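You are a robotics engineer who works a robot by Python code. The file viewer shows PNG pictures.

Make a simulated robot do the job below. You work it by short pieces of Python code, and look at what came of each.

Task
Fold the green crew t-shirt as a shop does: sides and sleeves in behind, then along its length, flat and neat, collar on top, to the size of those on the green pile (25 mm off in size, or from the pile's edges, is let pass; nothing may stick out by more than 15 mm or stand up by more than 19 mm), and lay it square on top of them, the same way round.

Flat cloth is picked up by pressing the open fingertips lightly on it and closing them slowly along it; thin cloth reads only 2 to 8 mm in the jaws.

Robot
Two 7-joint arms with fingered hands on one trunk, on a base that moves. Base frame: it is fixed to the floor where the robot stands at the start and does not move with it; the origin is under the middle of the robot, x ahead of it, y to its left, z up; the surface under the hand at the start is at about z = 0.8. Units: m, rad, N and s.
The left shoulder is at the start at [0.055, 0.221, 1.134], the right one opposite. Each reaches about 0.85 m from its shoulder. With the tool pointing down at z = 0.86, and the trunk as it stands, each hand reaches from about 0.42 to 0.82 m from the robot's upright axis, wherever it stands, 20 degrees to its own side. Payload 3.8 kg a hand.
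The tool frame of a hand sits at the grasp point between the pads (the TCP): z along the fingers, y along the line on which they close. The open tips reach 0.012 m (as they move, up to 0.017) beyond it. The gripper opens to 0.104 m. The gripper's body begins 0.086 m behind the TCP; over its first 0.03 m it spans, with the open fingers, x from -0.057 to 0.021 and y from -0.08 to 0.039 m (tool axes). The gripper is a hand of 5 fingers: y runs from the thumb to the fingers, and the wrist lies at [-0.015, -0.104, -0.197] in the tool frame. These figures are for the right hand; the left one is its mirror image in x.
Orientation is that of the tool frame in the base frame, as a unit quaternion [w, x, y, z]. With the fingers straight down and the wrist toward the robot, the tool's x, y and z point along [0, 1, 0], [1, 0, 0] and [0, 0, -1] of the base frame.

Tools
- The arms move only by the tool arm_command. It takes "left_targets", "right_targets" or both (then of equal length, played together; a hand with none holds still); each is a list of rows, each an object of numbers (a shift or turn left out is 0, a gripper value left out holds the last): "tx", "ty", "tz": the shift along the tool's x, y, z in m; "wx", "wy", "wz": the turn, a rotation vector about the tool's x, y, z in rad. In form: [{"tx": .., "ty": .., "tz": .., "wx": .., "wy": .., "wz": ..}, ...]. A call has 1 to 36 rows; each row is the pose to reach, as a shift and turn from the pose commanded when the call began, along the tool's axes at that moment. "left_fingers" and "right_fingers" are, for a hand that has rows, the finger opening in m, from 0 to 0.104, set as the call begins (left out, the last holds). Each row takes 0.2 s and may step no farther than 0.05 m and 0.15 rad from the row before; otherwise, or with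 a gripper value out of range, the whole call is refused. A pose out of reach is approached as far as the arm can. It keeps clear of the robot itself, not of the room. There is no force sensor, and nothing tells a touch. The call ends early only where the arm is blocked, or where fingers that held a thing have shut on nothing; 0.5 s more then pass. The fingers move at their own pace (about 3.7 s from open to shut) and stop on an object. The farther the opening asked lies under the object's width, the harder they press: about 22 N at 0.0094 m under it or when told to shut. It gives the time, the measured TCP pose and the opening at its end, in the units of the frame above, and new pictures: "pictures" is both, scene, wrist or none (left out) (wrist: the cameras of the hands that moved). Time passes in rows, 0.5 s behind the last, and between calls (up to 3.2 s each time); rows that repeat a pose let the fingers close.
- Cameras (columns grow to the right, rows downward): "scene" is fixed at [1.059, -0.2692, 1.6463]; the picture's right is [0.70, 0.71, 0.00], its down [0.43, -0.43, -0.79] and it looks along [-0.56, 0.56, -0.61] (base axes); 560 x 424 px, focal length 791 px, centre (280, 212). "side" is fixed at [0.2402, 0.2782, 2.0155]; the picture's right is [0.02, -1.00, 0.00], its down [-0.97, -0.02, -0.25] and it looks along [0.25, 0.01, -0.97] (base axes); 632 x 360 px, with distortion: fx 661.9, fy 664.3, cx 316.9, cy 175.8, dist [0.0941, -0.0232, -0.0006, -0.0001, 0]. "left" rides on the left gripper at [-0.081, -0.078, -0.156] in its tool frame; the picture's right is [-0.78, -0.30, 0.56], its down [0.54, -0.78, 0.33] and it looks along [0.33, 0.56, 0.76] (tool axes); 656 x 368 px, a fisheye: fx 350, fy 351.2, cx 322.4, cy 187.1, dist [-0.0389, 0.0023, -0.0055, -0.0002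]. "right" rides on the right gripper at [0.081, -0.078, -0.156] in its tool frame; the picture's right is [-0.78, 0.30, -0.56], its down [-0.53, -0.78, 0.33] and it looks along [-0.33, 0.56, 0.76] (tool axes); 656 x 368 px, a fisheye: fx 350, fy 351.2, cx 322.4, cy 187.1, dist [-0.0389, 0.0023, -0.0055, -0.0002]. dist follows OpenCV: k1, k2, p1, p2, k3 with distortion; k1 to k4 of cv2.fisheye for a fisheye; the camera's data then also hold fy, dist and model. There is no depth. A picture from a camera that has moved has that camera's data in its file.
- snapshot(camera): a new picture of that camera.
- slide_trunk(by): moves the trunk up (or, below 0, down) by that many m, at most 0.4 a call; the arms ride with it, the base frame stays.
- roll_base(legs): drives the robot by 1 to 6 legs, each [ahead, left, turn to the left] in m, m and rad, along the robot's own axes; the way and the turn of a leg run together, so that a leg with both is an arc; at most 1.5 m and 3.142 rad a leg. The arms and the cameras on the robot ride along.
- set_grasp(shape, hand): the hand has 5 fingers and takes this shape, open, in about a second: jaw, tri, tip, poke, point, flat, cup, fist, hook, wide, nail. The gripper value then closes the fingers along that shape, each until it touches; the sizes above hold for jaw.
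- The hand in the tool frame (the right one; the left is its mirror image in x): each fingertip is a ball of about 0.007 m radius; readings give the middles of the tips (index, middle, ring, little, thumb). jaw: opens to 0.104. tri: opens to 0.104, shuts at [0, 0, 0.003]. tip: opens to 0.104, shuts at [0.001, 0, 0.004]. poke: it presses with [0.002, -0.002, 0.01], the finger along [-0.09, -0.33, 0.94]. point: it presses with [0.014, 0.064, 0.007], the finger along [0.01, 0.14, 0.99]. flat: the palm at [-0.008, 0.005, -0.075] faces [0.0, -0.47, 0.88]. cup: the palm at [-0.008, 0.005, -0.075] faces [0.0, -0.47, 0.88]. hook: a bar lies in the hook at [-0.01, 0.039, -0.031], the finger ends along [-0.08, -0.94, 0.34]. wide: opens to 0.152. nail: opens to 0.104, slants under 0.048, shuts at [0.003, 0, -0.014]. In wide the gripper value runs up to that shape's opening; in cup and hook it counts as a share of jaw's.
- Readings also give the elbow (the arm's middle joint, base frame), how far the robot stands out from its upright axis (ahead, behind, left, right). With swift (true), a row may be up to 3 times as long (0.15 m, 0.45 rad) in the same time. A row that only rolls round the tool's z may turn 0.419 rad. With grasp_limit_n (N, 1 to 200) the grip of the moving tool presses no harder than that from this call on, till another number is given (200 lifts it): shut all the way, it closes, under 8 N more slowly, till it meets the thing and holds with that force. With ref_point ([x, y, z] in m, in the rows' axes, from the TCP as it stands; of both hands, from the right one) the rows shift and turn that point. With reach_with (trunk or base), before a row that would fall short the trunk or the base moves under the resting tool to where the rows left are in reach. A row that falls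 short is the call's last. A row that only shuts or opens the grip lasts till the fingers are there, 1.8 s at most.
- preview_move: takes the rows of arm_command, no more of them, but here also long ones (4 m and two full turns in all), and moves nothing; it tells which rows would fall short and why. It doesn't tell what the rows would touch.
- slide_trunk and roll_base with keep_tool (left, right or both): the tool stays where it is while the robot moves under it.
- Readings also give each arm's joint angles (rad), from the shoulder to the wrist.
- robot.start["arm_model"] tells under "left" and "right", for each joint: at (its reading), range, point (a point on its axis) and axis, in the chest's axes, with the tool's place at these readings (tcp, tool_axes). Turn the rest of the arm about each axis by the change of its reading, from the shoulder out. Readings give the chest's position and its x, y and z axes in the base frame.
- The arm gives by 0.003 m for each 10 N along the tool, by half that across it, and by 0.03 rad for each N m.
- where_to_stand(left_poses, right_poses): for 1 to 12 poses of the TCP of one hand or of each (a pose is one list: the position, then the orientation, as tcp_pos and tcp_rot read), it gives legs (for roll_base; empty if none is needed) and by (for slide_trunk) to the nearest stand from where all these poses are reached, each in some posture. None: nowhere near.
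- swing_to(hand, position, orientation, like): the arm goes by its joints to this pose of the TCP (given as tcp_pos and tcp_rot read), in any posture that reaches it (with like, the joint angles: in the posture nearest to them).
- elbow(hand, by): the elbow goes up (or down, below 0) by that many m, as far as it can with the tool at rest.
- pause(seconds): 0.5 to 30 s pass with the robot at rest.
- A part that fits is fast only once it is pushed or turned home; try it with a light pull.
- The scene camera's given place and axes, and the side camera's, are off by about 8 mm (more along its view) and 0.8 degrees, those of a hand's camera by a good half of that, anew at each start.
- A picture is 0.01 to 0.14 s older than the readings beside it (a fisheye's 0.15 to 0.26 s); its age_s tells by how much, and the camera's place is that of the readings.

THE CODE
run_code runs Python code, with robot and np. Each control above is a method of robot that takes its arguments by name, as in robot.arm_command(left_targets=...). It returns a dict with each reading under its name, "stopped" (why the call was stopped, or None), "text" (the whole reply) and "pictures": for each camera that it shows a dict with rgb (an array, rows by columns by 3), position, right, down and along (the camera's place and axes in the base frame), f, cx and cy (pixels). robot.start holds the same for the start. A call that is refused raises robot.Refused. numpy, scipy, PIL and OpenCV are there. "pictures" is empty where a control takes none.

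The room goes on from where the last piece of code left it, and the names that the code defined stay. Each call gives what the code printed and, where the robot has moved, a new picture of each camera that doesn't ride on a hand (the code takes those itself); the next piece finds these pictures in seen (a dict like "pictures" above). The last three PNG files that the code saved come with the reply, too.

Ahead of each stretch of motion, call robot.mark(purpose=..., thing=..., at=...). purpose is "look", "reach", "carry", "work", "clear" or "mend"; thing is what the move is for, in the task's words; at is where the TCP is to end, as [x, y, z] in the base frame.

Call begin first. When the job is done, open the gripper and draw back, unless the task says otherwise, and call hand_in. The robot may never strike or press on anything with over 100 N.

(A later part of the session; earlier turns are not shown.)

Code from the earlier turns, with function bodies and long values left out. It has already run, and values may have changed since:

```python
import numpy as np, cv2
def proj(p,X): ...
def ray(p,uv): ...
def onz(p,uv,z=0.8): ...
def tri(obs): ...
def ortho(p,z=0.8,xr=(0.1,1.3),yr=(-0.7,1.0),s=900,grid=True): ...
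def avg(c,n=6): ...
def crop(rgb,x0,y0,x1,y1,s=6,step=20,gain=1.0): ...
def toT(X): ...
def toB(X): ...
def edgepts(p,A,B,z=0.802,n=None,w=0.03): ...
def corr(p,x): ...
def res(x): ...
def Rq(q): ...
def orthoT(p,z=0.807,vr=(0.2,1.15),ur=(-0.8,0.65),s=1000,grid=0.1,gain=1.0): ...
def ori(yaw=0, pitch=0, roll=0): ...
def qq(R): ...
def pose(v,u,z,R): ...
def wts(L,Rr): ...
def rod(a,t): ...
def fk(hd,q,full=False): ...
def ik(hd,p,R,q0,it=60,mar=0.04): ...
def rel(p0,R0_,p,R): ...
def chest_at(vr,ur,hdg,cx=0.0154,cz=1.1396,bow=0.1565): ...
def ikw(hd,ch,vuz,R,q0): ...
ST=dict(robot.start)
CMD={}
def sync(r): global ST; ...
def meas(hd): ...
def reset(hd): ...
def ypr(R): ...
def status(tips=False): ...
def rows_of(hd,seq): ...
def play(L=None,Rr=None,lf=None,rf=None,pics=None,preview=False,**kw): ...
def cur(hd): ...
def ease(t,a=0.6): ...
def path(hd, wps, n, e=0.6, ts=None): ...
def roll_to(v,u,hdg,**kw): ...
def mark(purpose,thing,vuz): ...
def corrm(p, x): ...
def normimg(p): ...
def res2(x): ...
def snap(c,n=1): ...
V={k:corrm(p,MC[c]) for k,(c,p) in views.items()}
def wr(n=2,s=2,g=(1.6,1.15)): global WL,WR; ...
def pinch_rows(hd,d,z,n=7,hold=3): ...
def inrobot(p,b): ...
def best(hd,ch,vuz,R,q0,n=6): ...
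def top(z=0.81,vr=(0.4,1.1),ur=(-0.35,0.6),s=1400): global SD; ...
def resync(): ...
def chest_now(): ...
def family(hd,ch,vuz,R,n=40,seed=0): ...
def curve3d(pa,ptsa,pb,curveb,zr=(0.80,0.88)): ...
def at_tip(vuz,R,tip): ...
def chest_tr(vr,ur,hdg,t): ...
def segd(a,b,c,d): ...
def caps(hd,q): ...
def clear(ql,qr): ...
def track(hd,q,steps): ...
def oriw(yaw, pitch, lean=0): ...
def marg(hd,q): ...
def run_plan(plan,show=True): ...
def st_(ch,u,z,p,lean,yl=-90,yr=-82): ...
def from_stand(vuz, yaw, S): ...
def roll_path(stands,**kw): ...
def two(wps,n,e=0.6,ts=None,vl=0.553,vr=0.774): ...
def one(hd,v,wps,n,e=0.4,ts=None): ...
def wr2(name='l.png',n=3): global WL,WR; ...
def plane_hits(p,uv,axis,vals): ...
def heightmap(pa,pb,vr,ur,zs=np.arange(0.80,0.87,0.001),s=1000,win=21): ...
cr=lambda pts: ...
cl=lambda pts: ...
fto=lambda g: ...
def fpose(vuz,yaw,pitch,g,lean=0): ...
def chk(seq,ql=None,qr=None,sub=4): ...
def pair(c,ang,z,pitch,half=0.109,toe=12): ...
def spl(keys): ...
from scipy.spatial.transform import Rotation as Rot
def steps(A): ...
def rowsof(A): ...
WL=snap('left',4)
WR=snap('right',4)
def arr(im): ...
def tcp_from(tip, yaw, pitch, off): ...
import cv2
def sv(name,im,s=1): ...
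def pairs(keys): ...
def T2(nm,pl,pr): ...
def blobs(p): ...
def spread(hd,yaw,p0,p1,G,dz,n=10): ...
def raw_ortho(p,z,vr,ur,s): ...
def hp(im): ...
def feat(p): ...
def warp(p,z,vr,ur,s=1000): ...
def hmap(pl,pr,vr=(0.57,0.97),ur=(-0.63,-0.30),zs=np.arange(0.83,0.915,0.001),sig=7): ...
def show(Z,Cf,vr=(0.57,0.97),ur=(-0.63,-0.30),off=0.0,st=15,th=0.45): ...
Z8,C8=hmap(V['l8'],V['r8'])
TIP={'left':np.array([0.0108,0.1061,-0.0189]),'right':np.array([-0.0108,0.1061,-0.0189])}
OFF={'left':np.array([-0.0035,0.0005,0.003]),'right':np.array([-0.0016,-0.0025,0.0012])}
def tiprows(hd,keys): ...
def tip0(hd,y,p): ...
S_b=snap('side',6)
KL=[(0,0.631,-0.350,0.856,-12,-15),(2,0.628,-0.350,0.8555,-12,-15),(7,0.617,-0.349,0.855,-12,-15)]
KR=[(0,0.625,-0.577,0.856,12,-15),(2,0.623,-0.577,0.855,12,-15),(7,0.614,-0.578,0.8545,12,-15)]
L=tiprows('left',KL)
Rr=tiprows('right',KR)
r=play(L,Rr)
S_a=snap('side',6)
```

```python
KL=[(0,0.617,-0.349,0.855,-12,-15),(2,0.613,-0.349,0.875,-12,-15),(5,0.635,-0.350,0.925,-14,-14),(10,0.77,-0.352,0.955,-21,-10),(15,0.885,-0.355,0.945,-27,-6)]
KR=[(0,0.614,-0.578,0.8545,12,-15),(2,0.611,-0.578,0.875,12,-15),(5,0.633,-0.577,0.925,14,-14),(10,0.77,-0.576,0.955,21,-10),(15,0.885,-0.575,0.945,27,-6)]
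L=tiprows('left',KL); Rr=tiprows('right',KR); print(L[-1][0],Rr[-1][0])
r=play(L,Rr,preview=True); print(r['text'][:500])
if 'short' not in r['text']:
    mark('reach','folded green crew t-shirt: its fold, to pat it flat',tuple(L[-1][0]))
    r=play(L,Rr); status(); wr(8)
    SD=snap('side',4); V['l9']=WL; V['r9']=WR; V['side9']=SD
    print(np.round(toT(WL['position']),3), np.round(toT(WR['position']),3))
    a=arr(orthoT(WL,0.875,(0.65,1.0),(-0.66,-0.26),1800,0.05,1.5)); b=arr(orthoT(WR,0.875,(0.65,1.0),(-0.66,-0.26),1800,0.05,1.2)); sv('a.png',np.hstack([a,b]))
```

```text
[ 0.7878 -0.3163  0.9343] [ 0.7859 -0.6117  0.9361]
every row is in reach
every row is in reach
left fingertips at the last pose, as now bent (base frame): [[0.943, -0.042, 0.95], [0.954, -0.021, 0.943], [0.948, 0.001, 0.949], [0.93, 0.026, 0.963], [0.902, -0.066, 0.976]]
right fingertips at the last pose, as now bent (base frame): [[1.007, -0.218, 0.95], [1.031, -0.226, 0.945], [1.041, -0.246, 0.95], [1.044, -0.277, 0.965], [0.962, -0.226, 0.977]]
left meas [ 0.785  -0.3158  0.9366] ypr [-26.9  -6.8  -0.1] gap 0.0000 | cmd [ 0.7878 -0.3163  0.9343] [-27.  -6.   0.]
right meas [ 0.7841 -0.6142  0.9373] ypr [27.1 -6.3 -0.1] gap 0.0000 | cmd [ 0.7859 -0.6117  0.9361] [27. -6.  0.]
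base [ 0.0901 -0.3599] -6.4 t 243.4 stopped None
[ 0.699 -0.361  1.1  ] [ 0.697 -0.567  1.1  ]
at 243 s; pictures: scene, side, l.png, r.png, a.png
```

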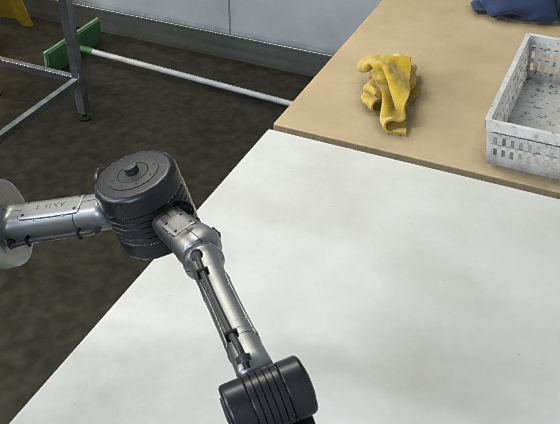

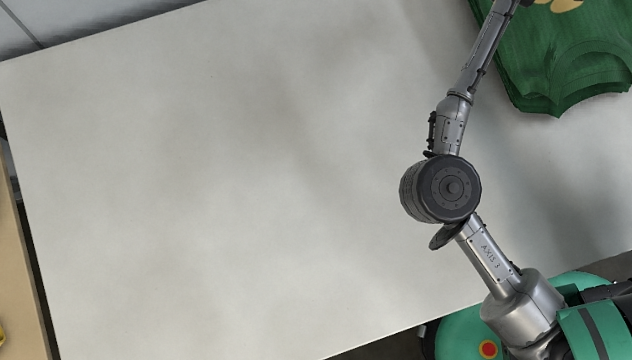

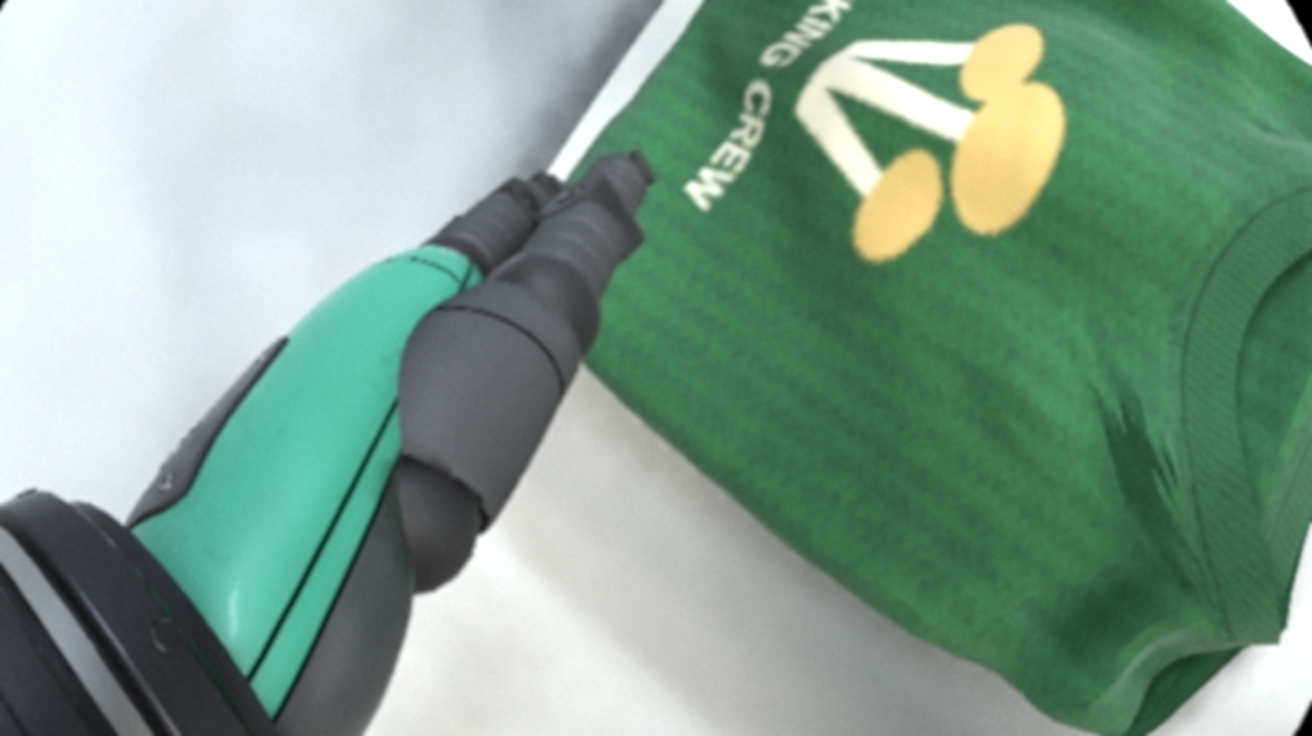

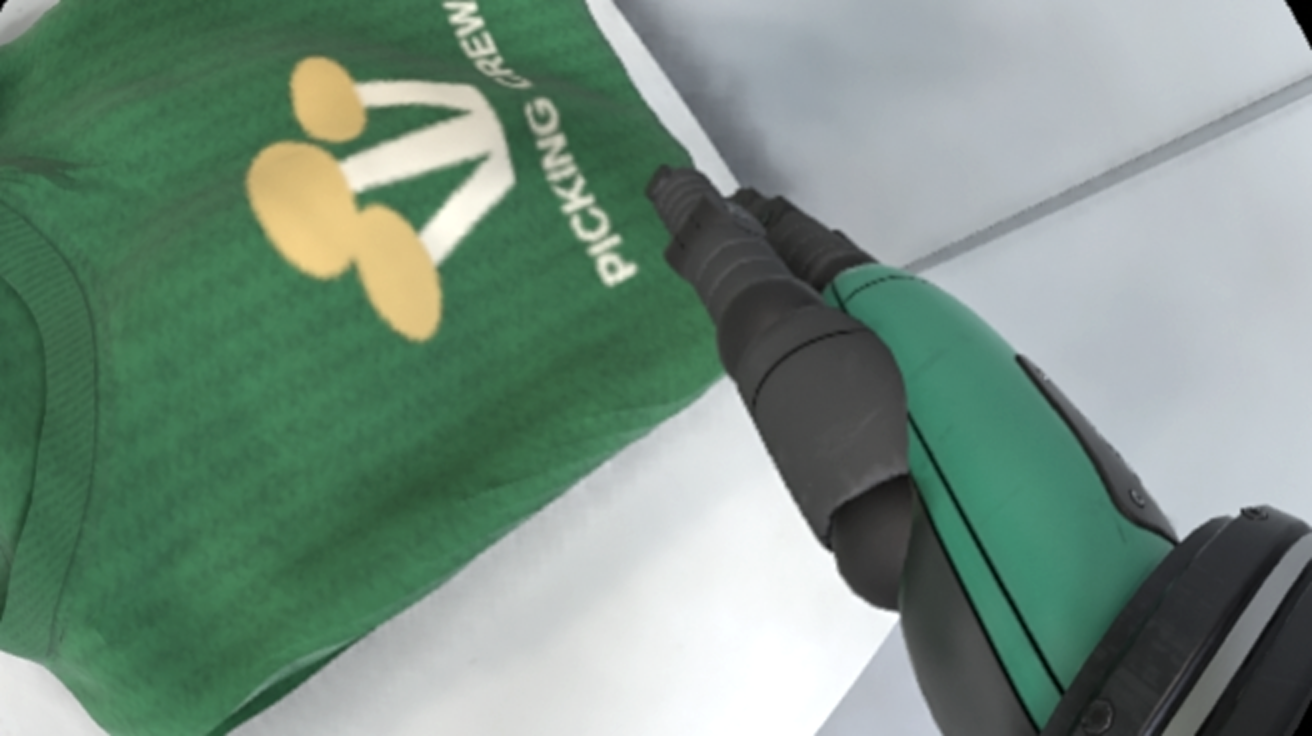

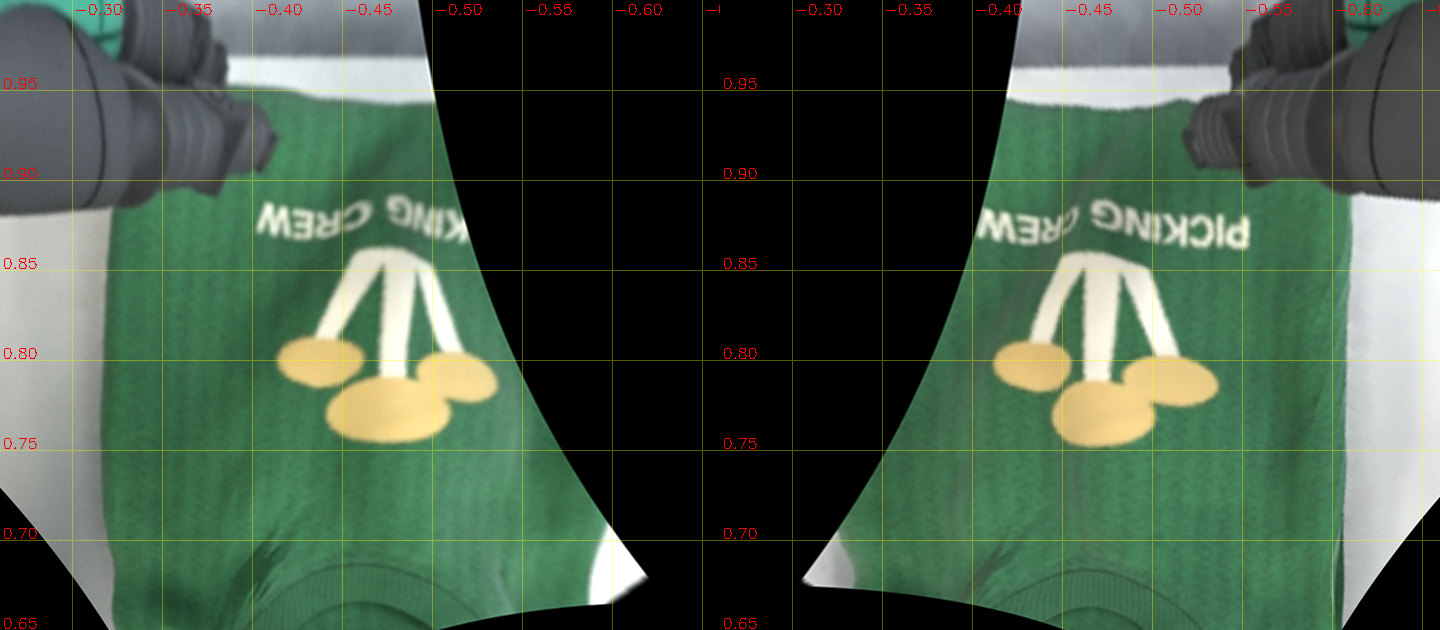

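```python
ims=[]
for k in ('r3','l3','r0','r2'):
    print(k,np.round(toT(V[k]['position']),3))
    ims.append(arr(orthoT(V[k],0.845,(0.55,1.08),(-0.66,-0.26),1100,0.05,1.3)))
sv('a.png',np.hstack(ims))
ims=[]
for k in ('r3','l3','r0','r2'):
    ims.append(arr(orthoT(V[k],0.80,(0.85,1.12),(-0.66,-0.26),1100,0.05,1.0)))
i1=np.hstack(ims); ims=[]
for k in ('l8','r8','l9','r9'):
    ims.append(arr(orthoT(V[k],0.80,(0.85,1.12),(-0.66,-0.26),1100,0.05,1.0)))
sv('b.png',np.vstack([i1,np.hstack(ims)]))
sv('c.png',np.hstack([arr(orthoT(V['side5'],0.852,(0.55,0.87),(-0.62,-0.28),2200,0.05,1.6)),arr(orthoT(V['side9'],0.875,(0.55,0.87),(-0.62,-0.28),2200,0.05,1.6))]))
```

```text
r3 [ 0.852 -0.162  1.069]
l3 [ 0.46  -0.231  1.072]
r0 [0.386 0.026 1.253]
r2 [ 0.387 -0.109  1.001]
at 243 s; pictures: a.png, b.png, c.png
```

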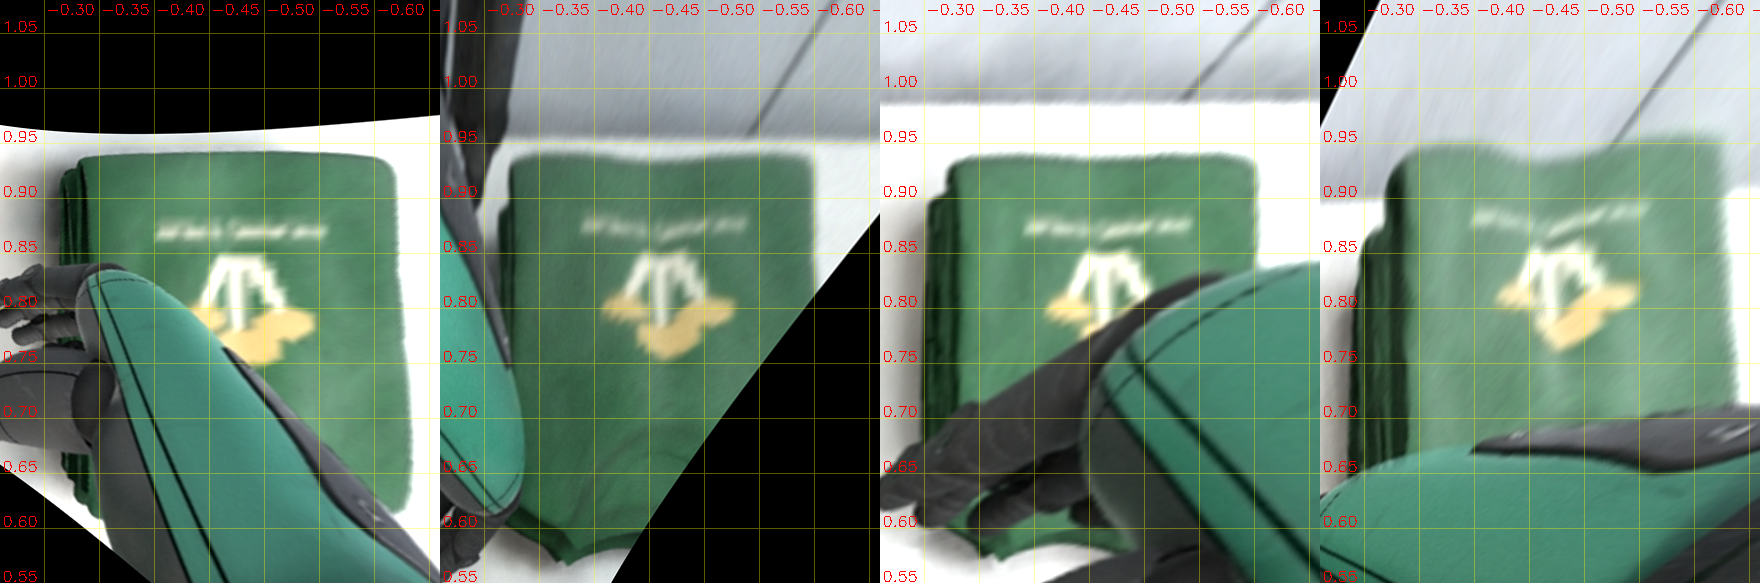

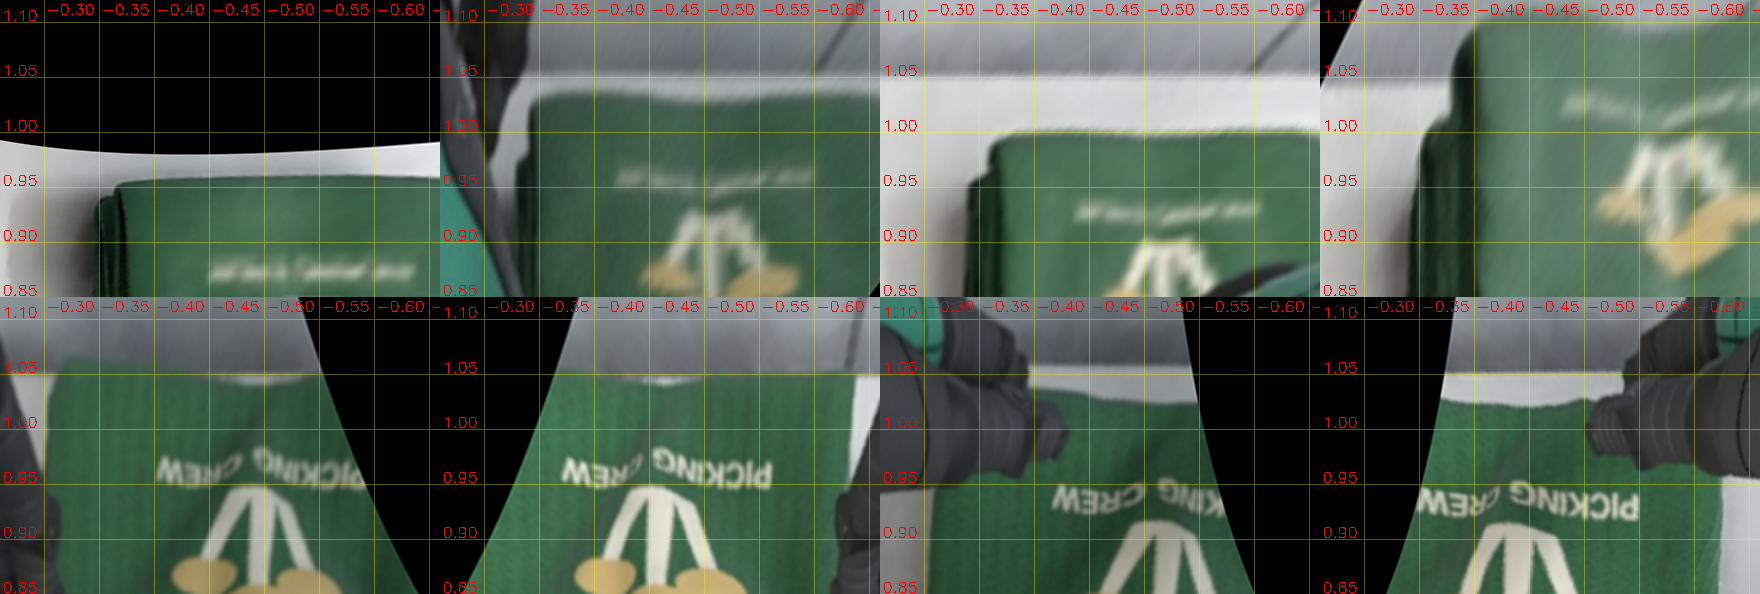

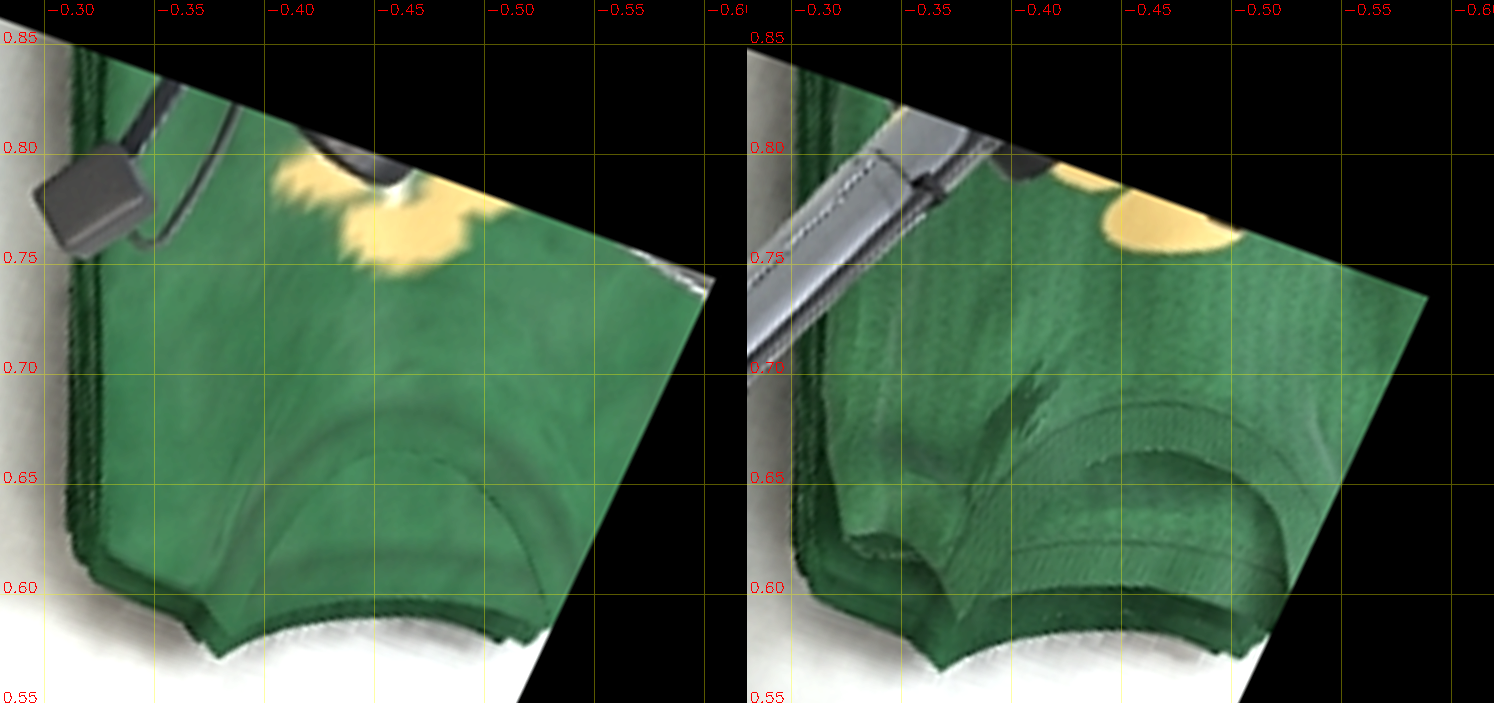

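```python
KL=[(0,0.885,-0.355,0.945,-27,-6),(5,0.935,-0.354,0.915,-18,9),(8,0.945,-0.353,0.888,-15,13),(13,0.937,-0.353,0.861,-15,14),(14,0.937,-0.353,0.860,-15,14)]
KR=[(0,0.885,-0.575,0.945,27,-6),(5,0.932,-0.577,0.915,18,9),(8,0.941,-0.578,0.888,15,13),(13,0.934,-0.578,0.861,15,14),(14,0.934,-0.578,0.860,15,14)]
L=tiprows('left',KL); Rr=tiprows('right',KR); print(L[-1][0],Rr[-1][0])
r=play(L,Rr,preview=True); print(r['text'][:500])
def tipsT():
    for h in ('left','right'):
        print(h,np.round([toT(np.array(ST[h+'_tcp_pos'])+Rot.from_quat(np.roll(ST[h+'_tcp_rot'],-1)).apply(t)) for t in ST[h+'_fingertips']],4).tolist())
if 'short' not in r['text']:
    mark('work','folded green crew t-shirt: press the fold flat',tuple(L[-1][0]))
    r=play(L,Rr); status(); tipsT(); wr()
```

```text
[ 0.8427 -0.3385  0.813 ] [ 0.8378 -0.5905  0.8148]
every row is in reach
every row is in reach
left fingertips at the last pose, as now bent (base frame): [[0.993, -0.024, 0.861], [1.001, -0.001, 0.857], [0.989, 0.019, 0.86], [0.963, 0.04, 0.867], [0.951, -0.057, 0.873]]
right fingertips at the last pose, as now bent (base frame): [[1.055, -0.201, 0.861], [1.077, -0.213, 0.86], [1.082, -0.235, 0.862], [1.076, -0.268, 0.869], [1.004, -0.203, 0.874]]
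left meas [ 0.8384 -0.3377  0.814 ] ypr [-15.1  13.6  -0.1] gap 0.0000 | cmd [ 0.8427 -0.3385  0.813 ] [-15.  14.   0.]
right meas [ 0.8358 -0.5936  0.8158] ypr [15.3 13.4 -0.2] gap 0.0961 | cmd [ 0.8378 -0.5905  0.8148] [15. 14. -0.]
base [ 0.0901 -0.3599] -6.4 t 246.6 stopped None
left [[0.921, -0.3711, 0.8614], [0.936, -0.3522, 0.8583], [0.9315, -0.3299, 0.8596], [0.914, -0.302, 0.8661], [0.87, -0.3873, 0.8723]]
right [[0.9172, -0.56, 0.862], [0.9334, -0.5782, 0.8604], [0.9309, -0.601, 0.8624], [0.9134, -0.6292, 0.8695], [0.8682, -0.5429, 0.8743]]
at 247 s; pictures: scene, side, l.png, r.png
```

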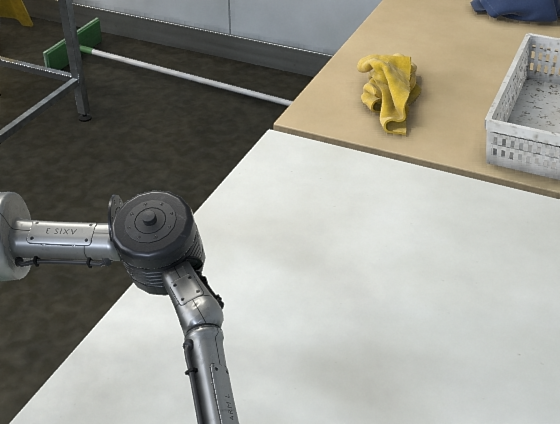

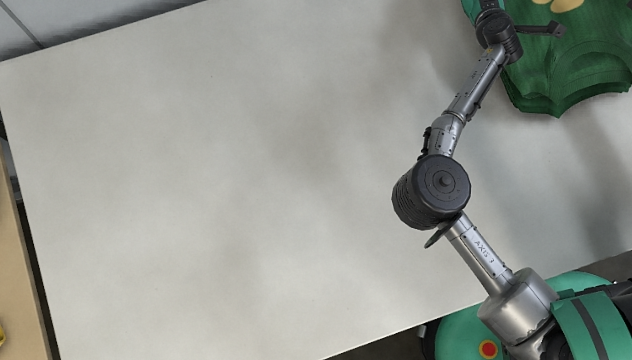

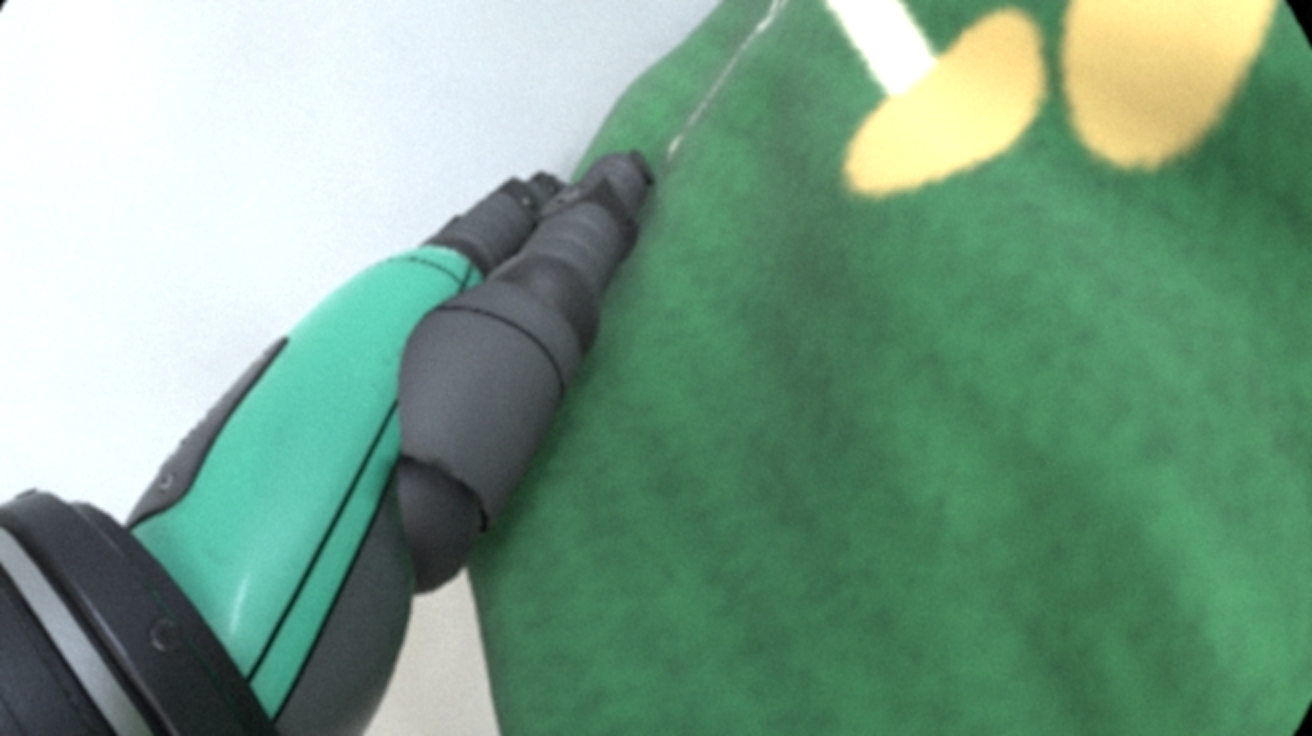

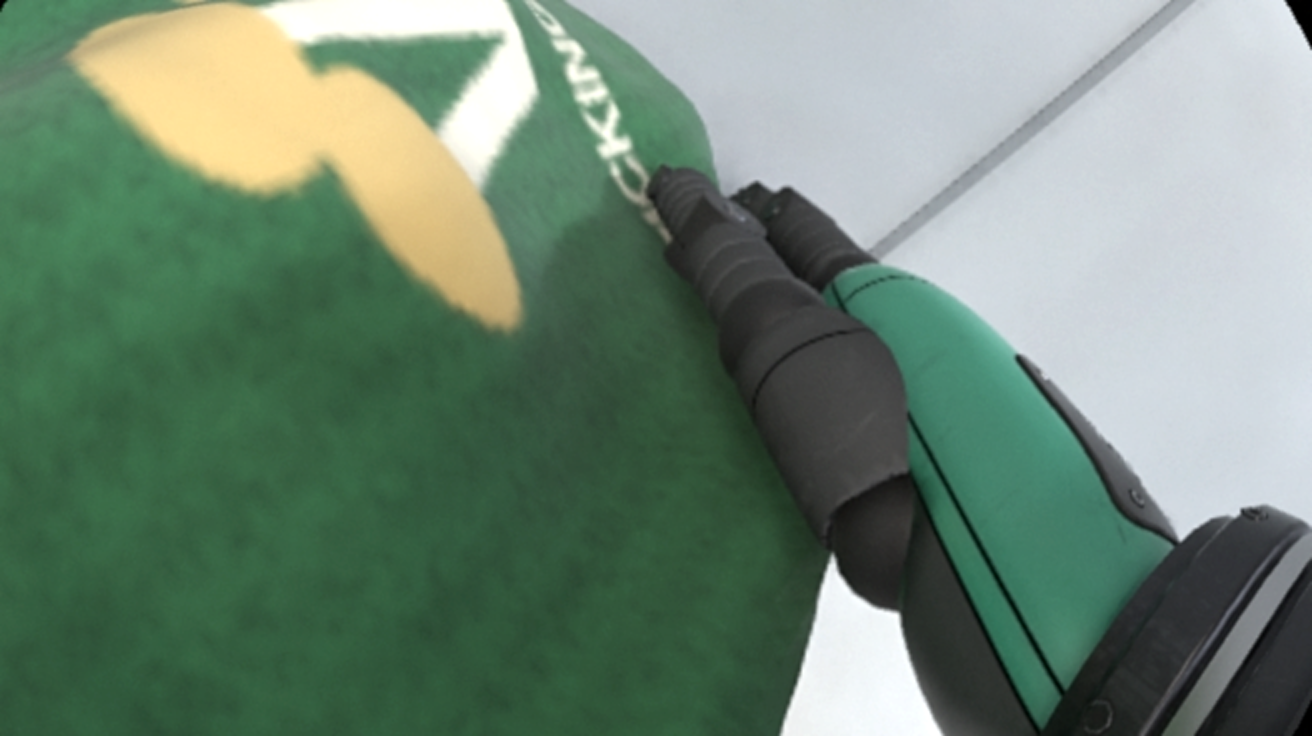

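```python
KL=[(0,0.937,-0.353,0.860,-15,14),(3,0.936,-0.353,0.8545,-15,14)]
KR=[(0,0.934,-0.578,0.860,15,14),(3,0.933,-0.578,0.8545,15,14)]
r=play(tiprows('left',KL),tiprows('right',KR)); status(); tipsT()
KL=[(0,0.936,-0.353,0.8545,-15,14),(3,0.932,-0.352,0.89,-15,14),(7,0.91,-0.30,0.935,-24,8),(12,0.86,-0.20,0.93,-40,0),(18,0.83,-0.17,0.90,-48,-4)]
KR=[(0,0.933,-0.578,0.8545,15,14),(3,0.929,-0.578,0.89,15,14),(7,0.90,-0.535,0.925,9,17),(12,0.865,-0.478,0.905,3,20),(18,0.862,-0.474,0.870,2,20)]
L=tiprows('left',KL); Rr=tiprows('right',KR); print(L[-1][0],Rr[-1][0])
r=play(L,Rr,preview=True); print(r['text'][:500])
if 'short' not in r['text']:
    mark('work','folded green crew t-shirt: pat the middle flat',tuple(Rr[-1][0]))
    r=play(L,Rr); status(); tipsT(); wr(6); V['l10']=WL; print(np.round(toT(WL['position']),3))
```

```text
left meas [ 0.8373 -0.3379  0.8092] ypr [-15.1  13.7  -0. ] gap 0.0000 | cmd [ 0.8417 -0.3385  0.8075] [-15.  14.   0.]
right meas [ 0.8343 -0.5934  0.81  ] ypr [15.3 13.4 -0.2] gap 0.0961 | cmd [ 0.8368 -0.5905  0.8093] [15. 14. -0.]
base [ 0.0901 -0.3599] -6.4 t 248.4 stopped None
left [[0.9191, -0.3722, 0.8566], [0.9349, -0.3525, 0.8537], [0.9304, -0.3301, 0.855], [0.9128, -0.3023, 0.8615], [0.8688, -0.3876, 0.8675]]
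right [[0.9158, -0.5584, 0.8557], [0.9319, -0.5779, 0.8546], [0.9294, -0.6008, 0.8566], [0.9119, -0.6289, 0.8637], [0.8667, -0.5426, 0.8685]]
[ 0.7538 -0.0981  0.8855] [ 0.77   -0.464   0.8148]
every row is in reach
every row is in reach
left fingertips at the last pose, as now bent (base frame): [[0.818, 0.117, 0.906], [0.837, 0.133, 0.9], [0.839, 0.155, 0.904], [0.831, 0.185, 0.918], [0.771, 0.109, 0.931]]
right fingertips at the last pose, as now bent (base frame): [[0.954, -0.124, 0.87], [0.973, -0.141, 0.869], [0.973, -0.164, 0.87], [0.959, -0.195, 0.875], [0.902, -0.115, 0.878]]
left meas [ 0.7501 -0.0976  0.8881] ypr [-47.7  -4.2  -0.3] gap 0.0961 | cmd [ 0.7538 -0.0981  0.8855] [-48.  -4.  -0.]
right meas [ 0.7675 -0.4673  0.8149] ypr [ 2.3 19.8 -0.4] gap 0.0000 | cmd [ 0.77   -0.464   0.8148] [ 2. 20. -0.]
base [ 0.0901 -0.3599] -6.4 t 252.5 stopped None
left [[0.8081, -0.1775, 0.904], [0.8304, -0.1691, 0.8998], [0.8394, -0.1483, 0.9047], [0.8417, -0.1177, 0.9181], [0.7607, -0.1679, 0.9305]]
right [[0.8493, -0.4522, 0.8694], [0.862, -0.4744, 0.8698], [0.8529, -0.496, 0.8713], [0.8288, -0.5195, 0.8757], [0.8038, -0.4253, 0.8778]]
[ 0.649 -0.104  1.049]
at 253 s; pictures: scene, side, l.png, r.png
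```

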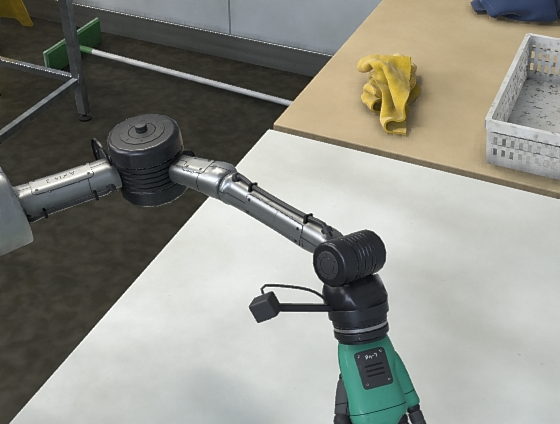

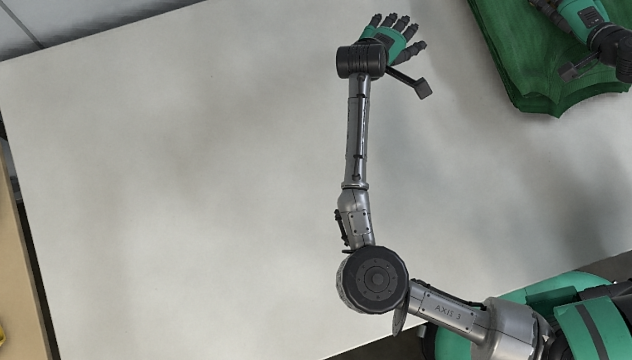

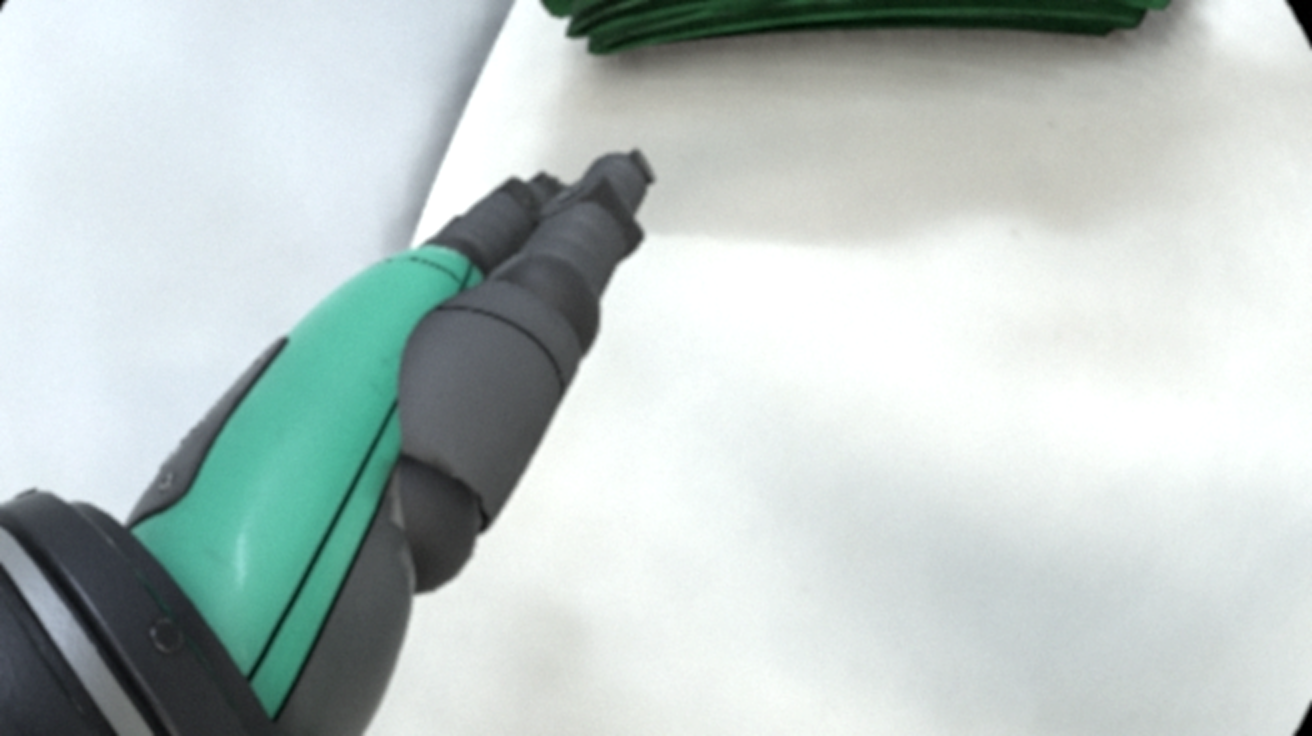

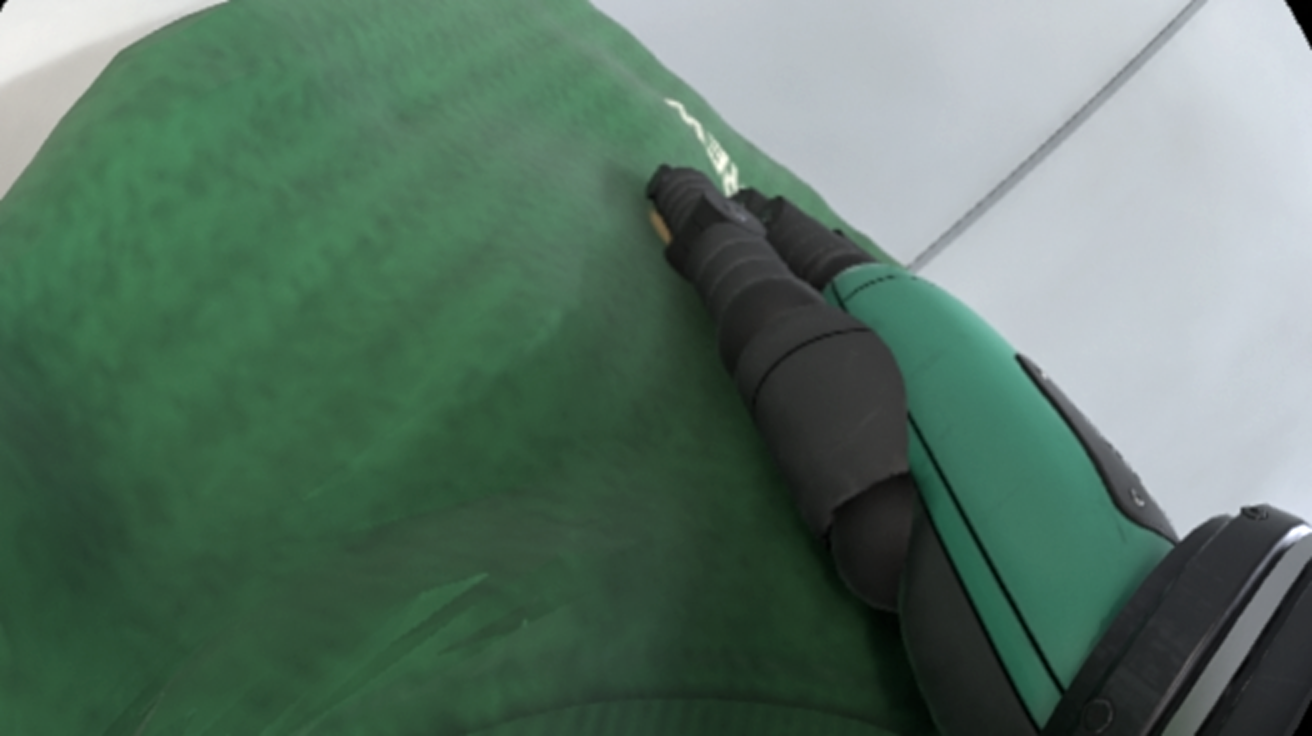

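```python
KR=[(0,0.862,-0.474,0.870,2,20),(4,0.862,-0.474,0.863,2,20)]
r=play(None,tiprows('right',KR)); status(); tipsT()
KL=[(0,0.83,-0.17,0.90,-48,-4),(15,0.83,-0.18,0.915,-58,15)]
KR=[(0,0.862,-0.474,0.863,2,20),(3,0.86,-0.475,0.895,2,19),(7,0.835,-0.52,0.955,10,12),(15,0.76,-0.67,1.0,33,4)]
L=tiprows('left',KL); Rr=tiprows('right',KR); print(L[-1][0],Rr[-1][0])
r=play(L,Rr,preview=True); print(r['text'][:100])
if 'short' not in r['text']:
    mark('clear','folded green crew t-shirt on the pile',tuple(Rr[-1][0]))
    r=play(L,Rr); status(); wr(10); SD=snap('side',8); V['l11']=WL; V['r11']=WR; V['side11']=SD
    print(np.round(toT(WL['position']),3),np.round(toT(WR['position']),3))
    sv('a.png',arr(crop(SD['rgb'],450,0,632,125,6,20,1.7)))
```

```text
left meas [ 0.7502 -0.0977  0.8882] ypr [-47.7  -4.2  -0.3] gap 0.0961 | cmd [ 0.7538 -0.0981  0.8855] [-48.  -4.  -0.]
right meas [ 0.7673 -0.4677  0.8091] ypr [ 2.3 19.9 -0.5] gap 0.0961 | cmd [ 0.77   -0.464   0.8078] [ 2. 20. -0.]
base [ 0.0901 -0.3599] -6.4 t 253.9 stopped None
left [[0.8082, -0.1776, 0.9041], [0.8305, -0.1692, 0.8999], [0.8394, -0.1484, 0.9048], [0.8418, -0.1178, 0.9182], [0.7608, -0.168, 0.9306]]
right [[0.8485, -0.4523, 0.865], [0.8602, -0.4753, 0.8638], [0.8524, -0.4964, 0.8658], [0.8284, -0.5202, 0.8696], [0.8035, -0.4256, 0.8721]]
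[ 0.7726 -0.1035  0.8663] [ 0.6681 -0.7154  0.9725]
every row is in reach
every row is in reach
left fingertips at the last pose, as now bent (base frame): [[0.819, 0.113, 0.
left meas [ 0.769  -0.103   0.8691] ypr [-58.   14.8  -0.7] gap 0.0961 | cmd [ 0.7726 -0.1035  0.8663] [-58.  15.   0.]
right meas [ 0.6668 -0.7179  0.9756] ypr [33.3  3.8 -0.5] gap 0.0000 | cmd [ 0.6681 -0.7154  0.9725] [33.  4. -0.]
base [ 0.0901 -0.3599] -6.4 t 257.6 stopped None
[ 0.643 -0.049  1.002] [ 0.551 -0.695  1.125]
at 258 s; pictures: scene, side, l.png, r.png, a.png
```

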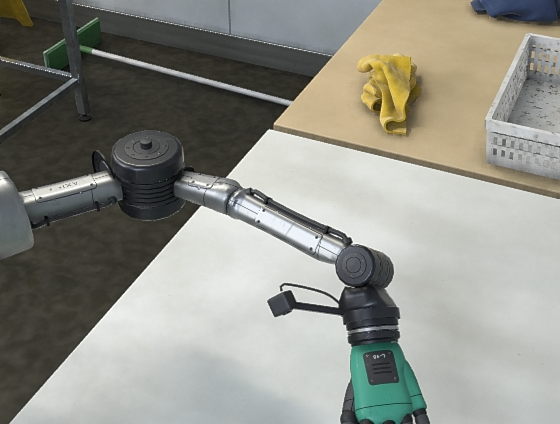

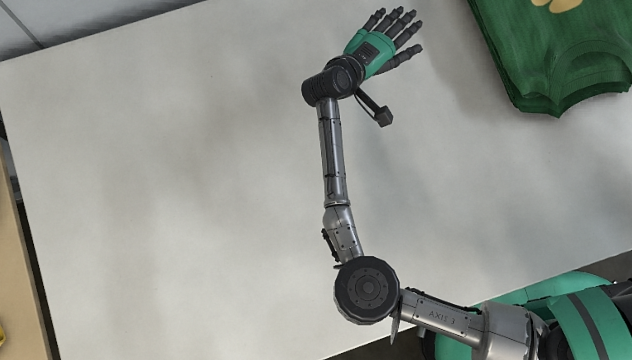

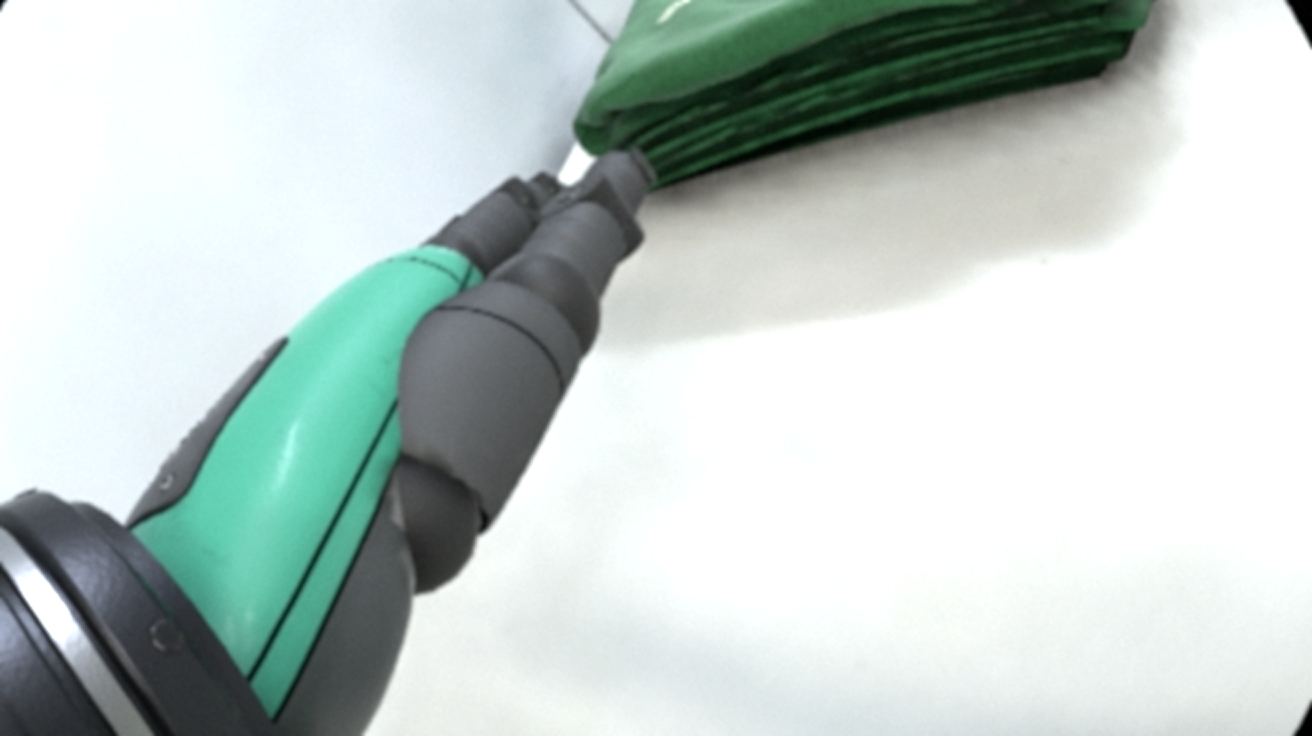

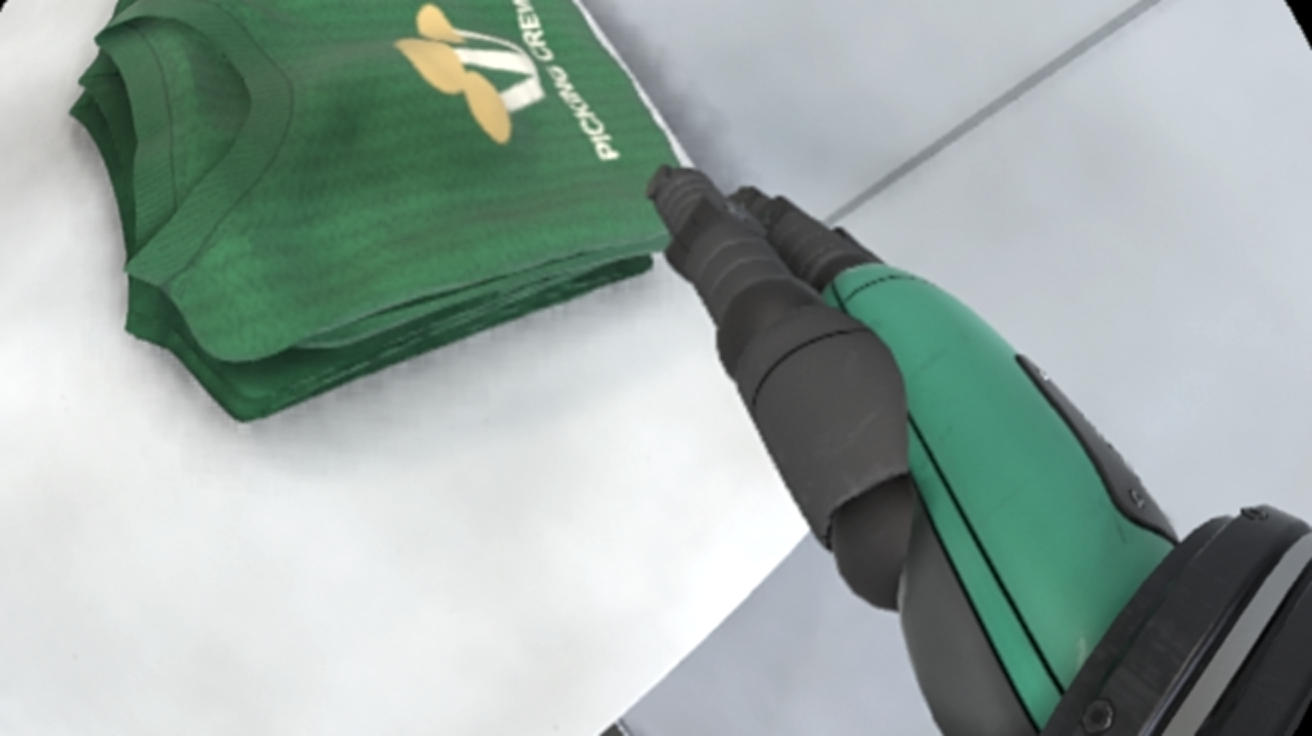

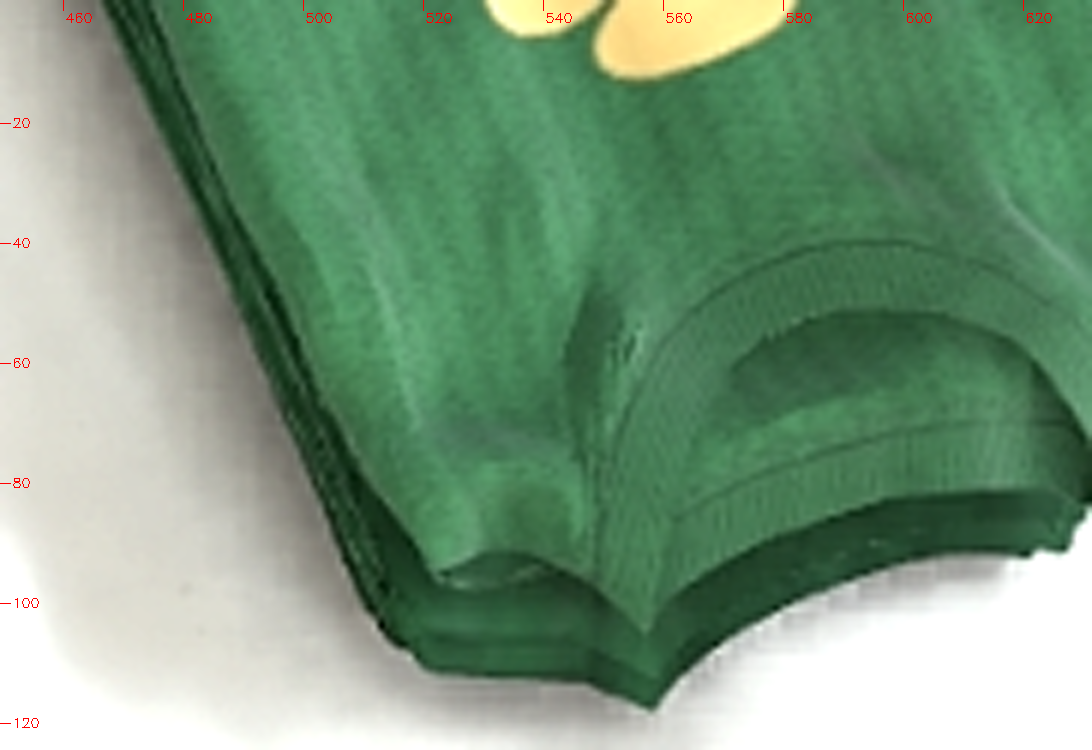

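```python
def sideplane(p,u0,vr=(0.55,1.0),zr=(0.79,0.92),s=3600,gain=2.0):
    vs=np.arange(vr[1],vr[0],-1/s); zs=np.arange(zr[1],zr[0],-1/s); Vv,Z=np.meshgrid(vs,zs)
    c,s_=np.cos(np.radians(20.6)),np.sin(np.radians(20.6))
    X=np.stack([Vv*c-u0*s_,Vv*s_+u0*c,Z],-1).reshape(-1,3)
    px=np.asarray(proj(p,X)).reshape(Vv.shape+(2,)).astype(np.float32)
    im=cv2.remap(p['rgb'].astype(np.float32),px[...,0],px[...,1],cv2.INTER_CUBIC,borderValue=0)
    im=np.ascontiguousarray((255*np.clip(im*gain/255,0,1)**0.7).astype(np.uint8))
    for v in np.arange(0.56,1.0,0.02):
        x=int((vr[1]-v)*s); cv2.line(im,(x,0),(x,8),(255,0,0),1); cv2.line(im,(x,im.shape[0]-60),(x,im.shape[0]),(255,0,0),1); cv2.putText(im,'%.2f'%v,(x+2,im.shape[0]-6),0,0.45,(255,0,0),1)
    for z in np.arange(0.80,0.92,0.02):
        y=int((zr[1]-z)*s); im[y,::6]=(255,255,0); cv2.putText(im,'%.2f'%z,(2,y-2),0,0.45,(255,0,0),1)
    return im
sv('a.png',np.vstack([sideplane(WL,-0.324,gain=2.0),sideplane(WR,-0.607,gain=1.5)]))
sv('b.png',np.hstack([arr(orthoT(WR,0.87,(0.55,1.0),(-0.66,-0.26),1800,0.05,1.3)),arr(orthoT(SD,0.87,(0.55,1.0),(-0.66,-0.26),1800,0.05,1.6))]))
sv('c.png',arr(crop(WL['rgb'],270,0,450,110,7,20,2.6)))
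```

```text
at 258 s; pictures: a.png, b.png, c.png
```

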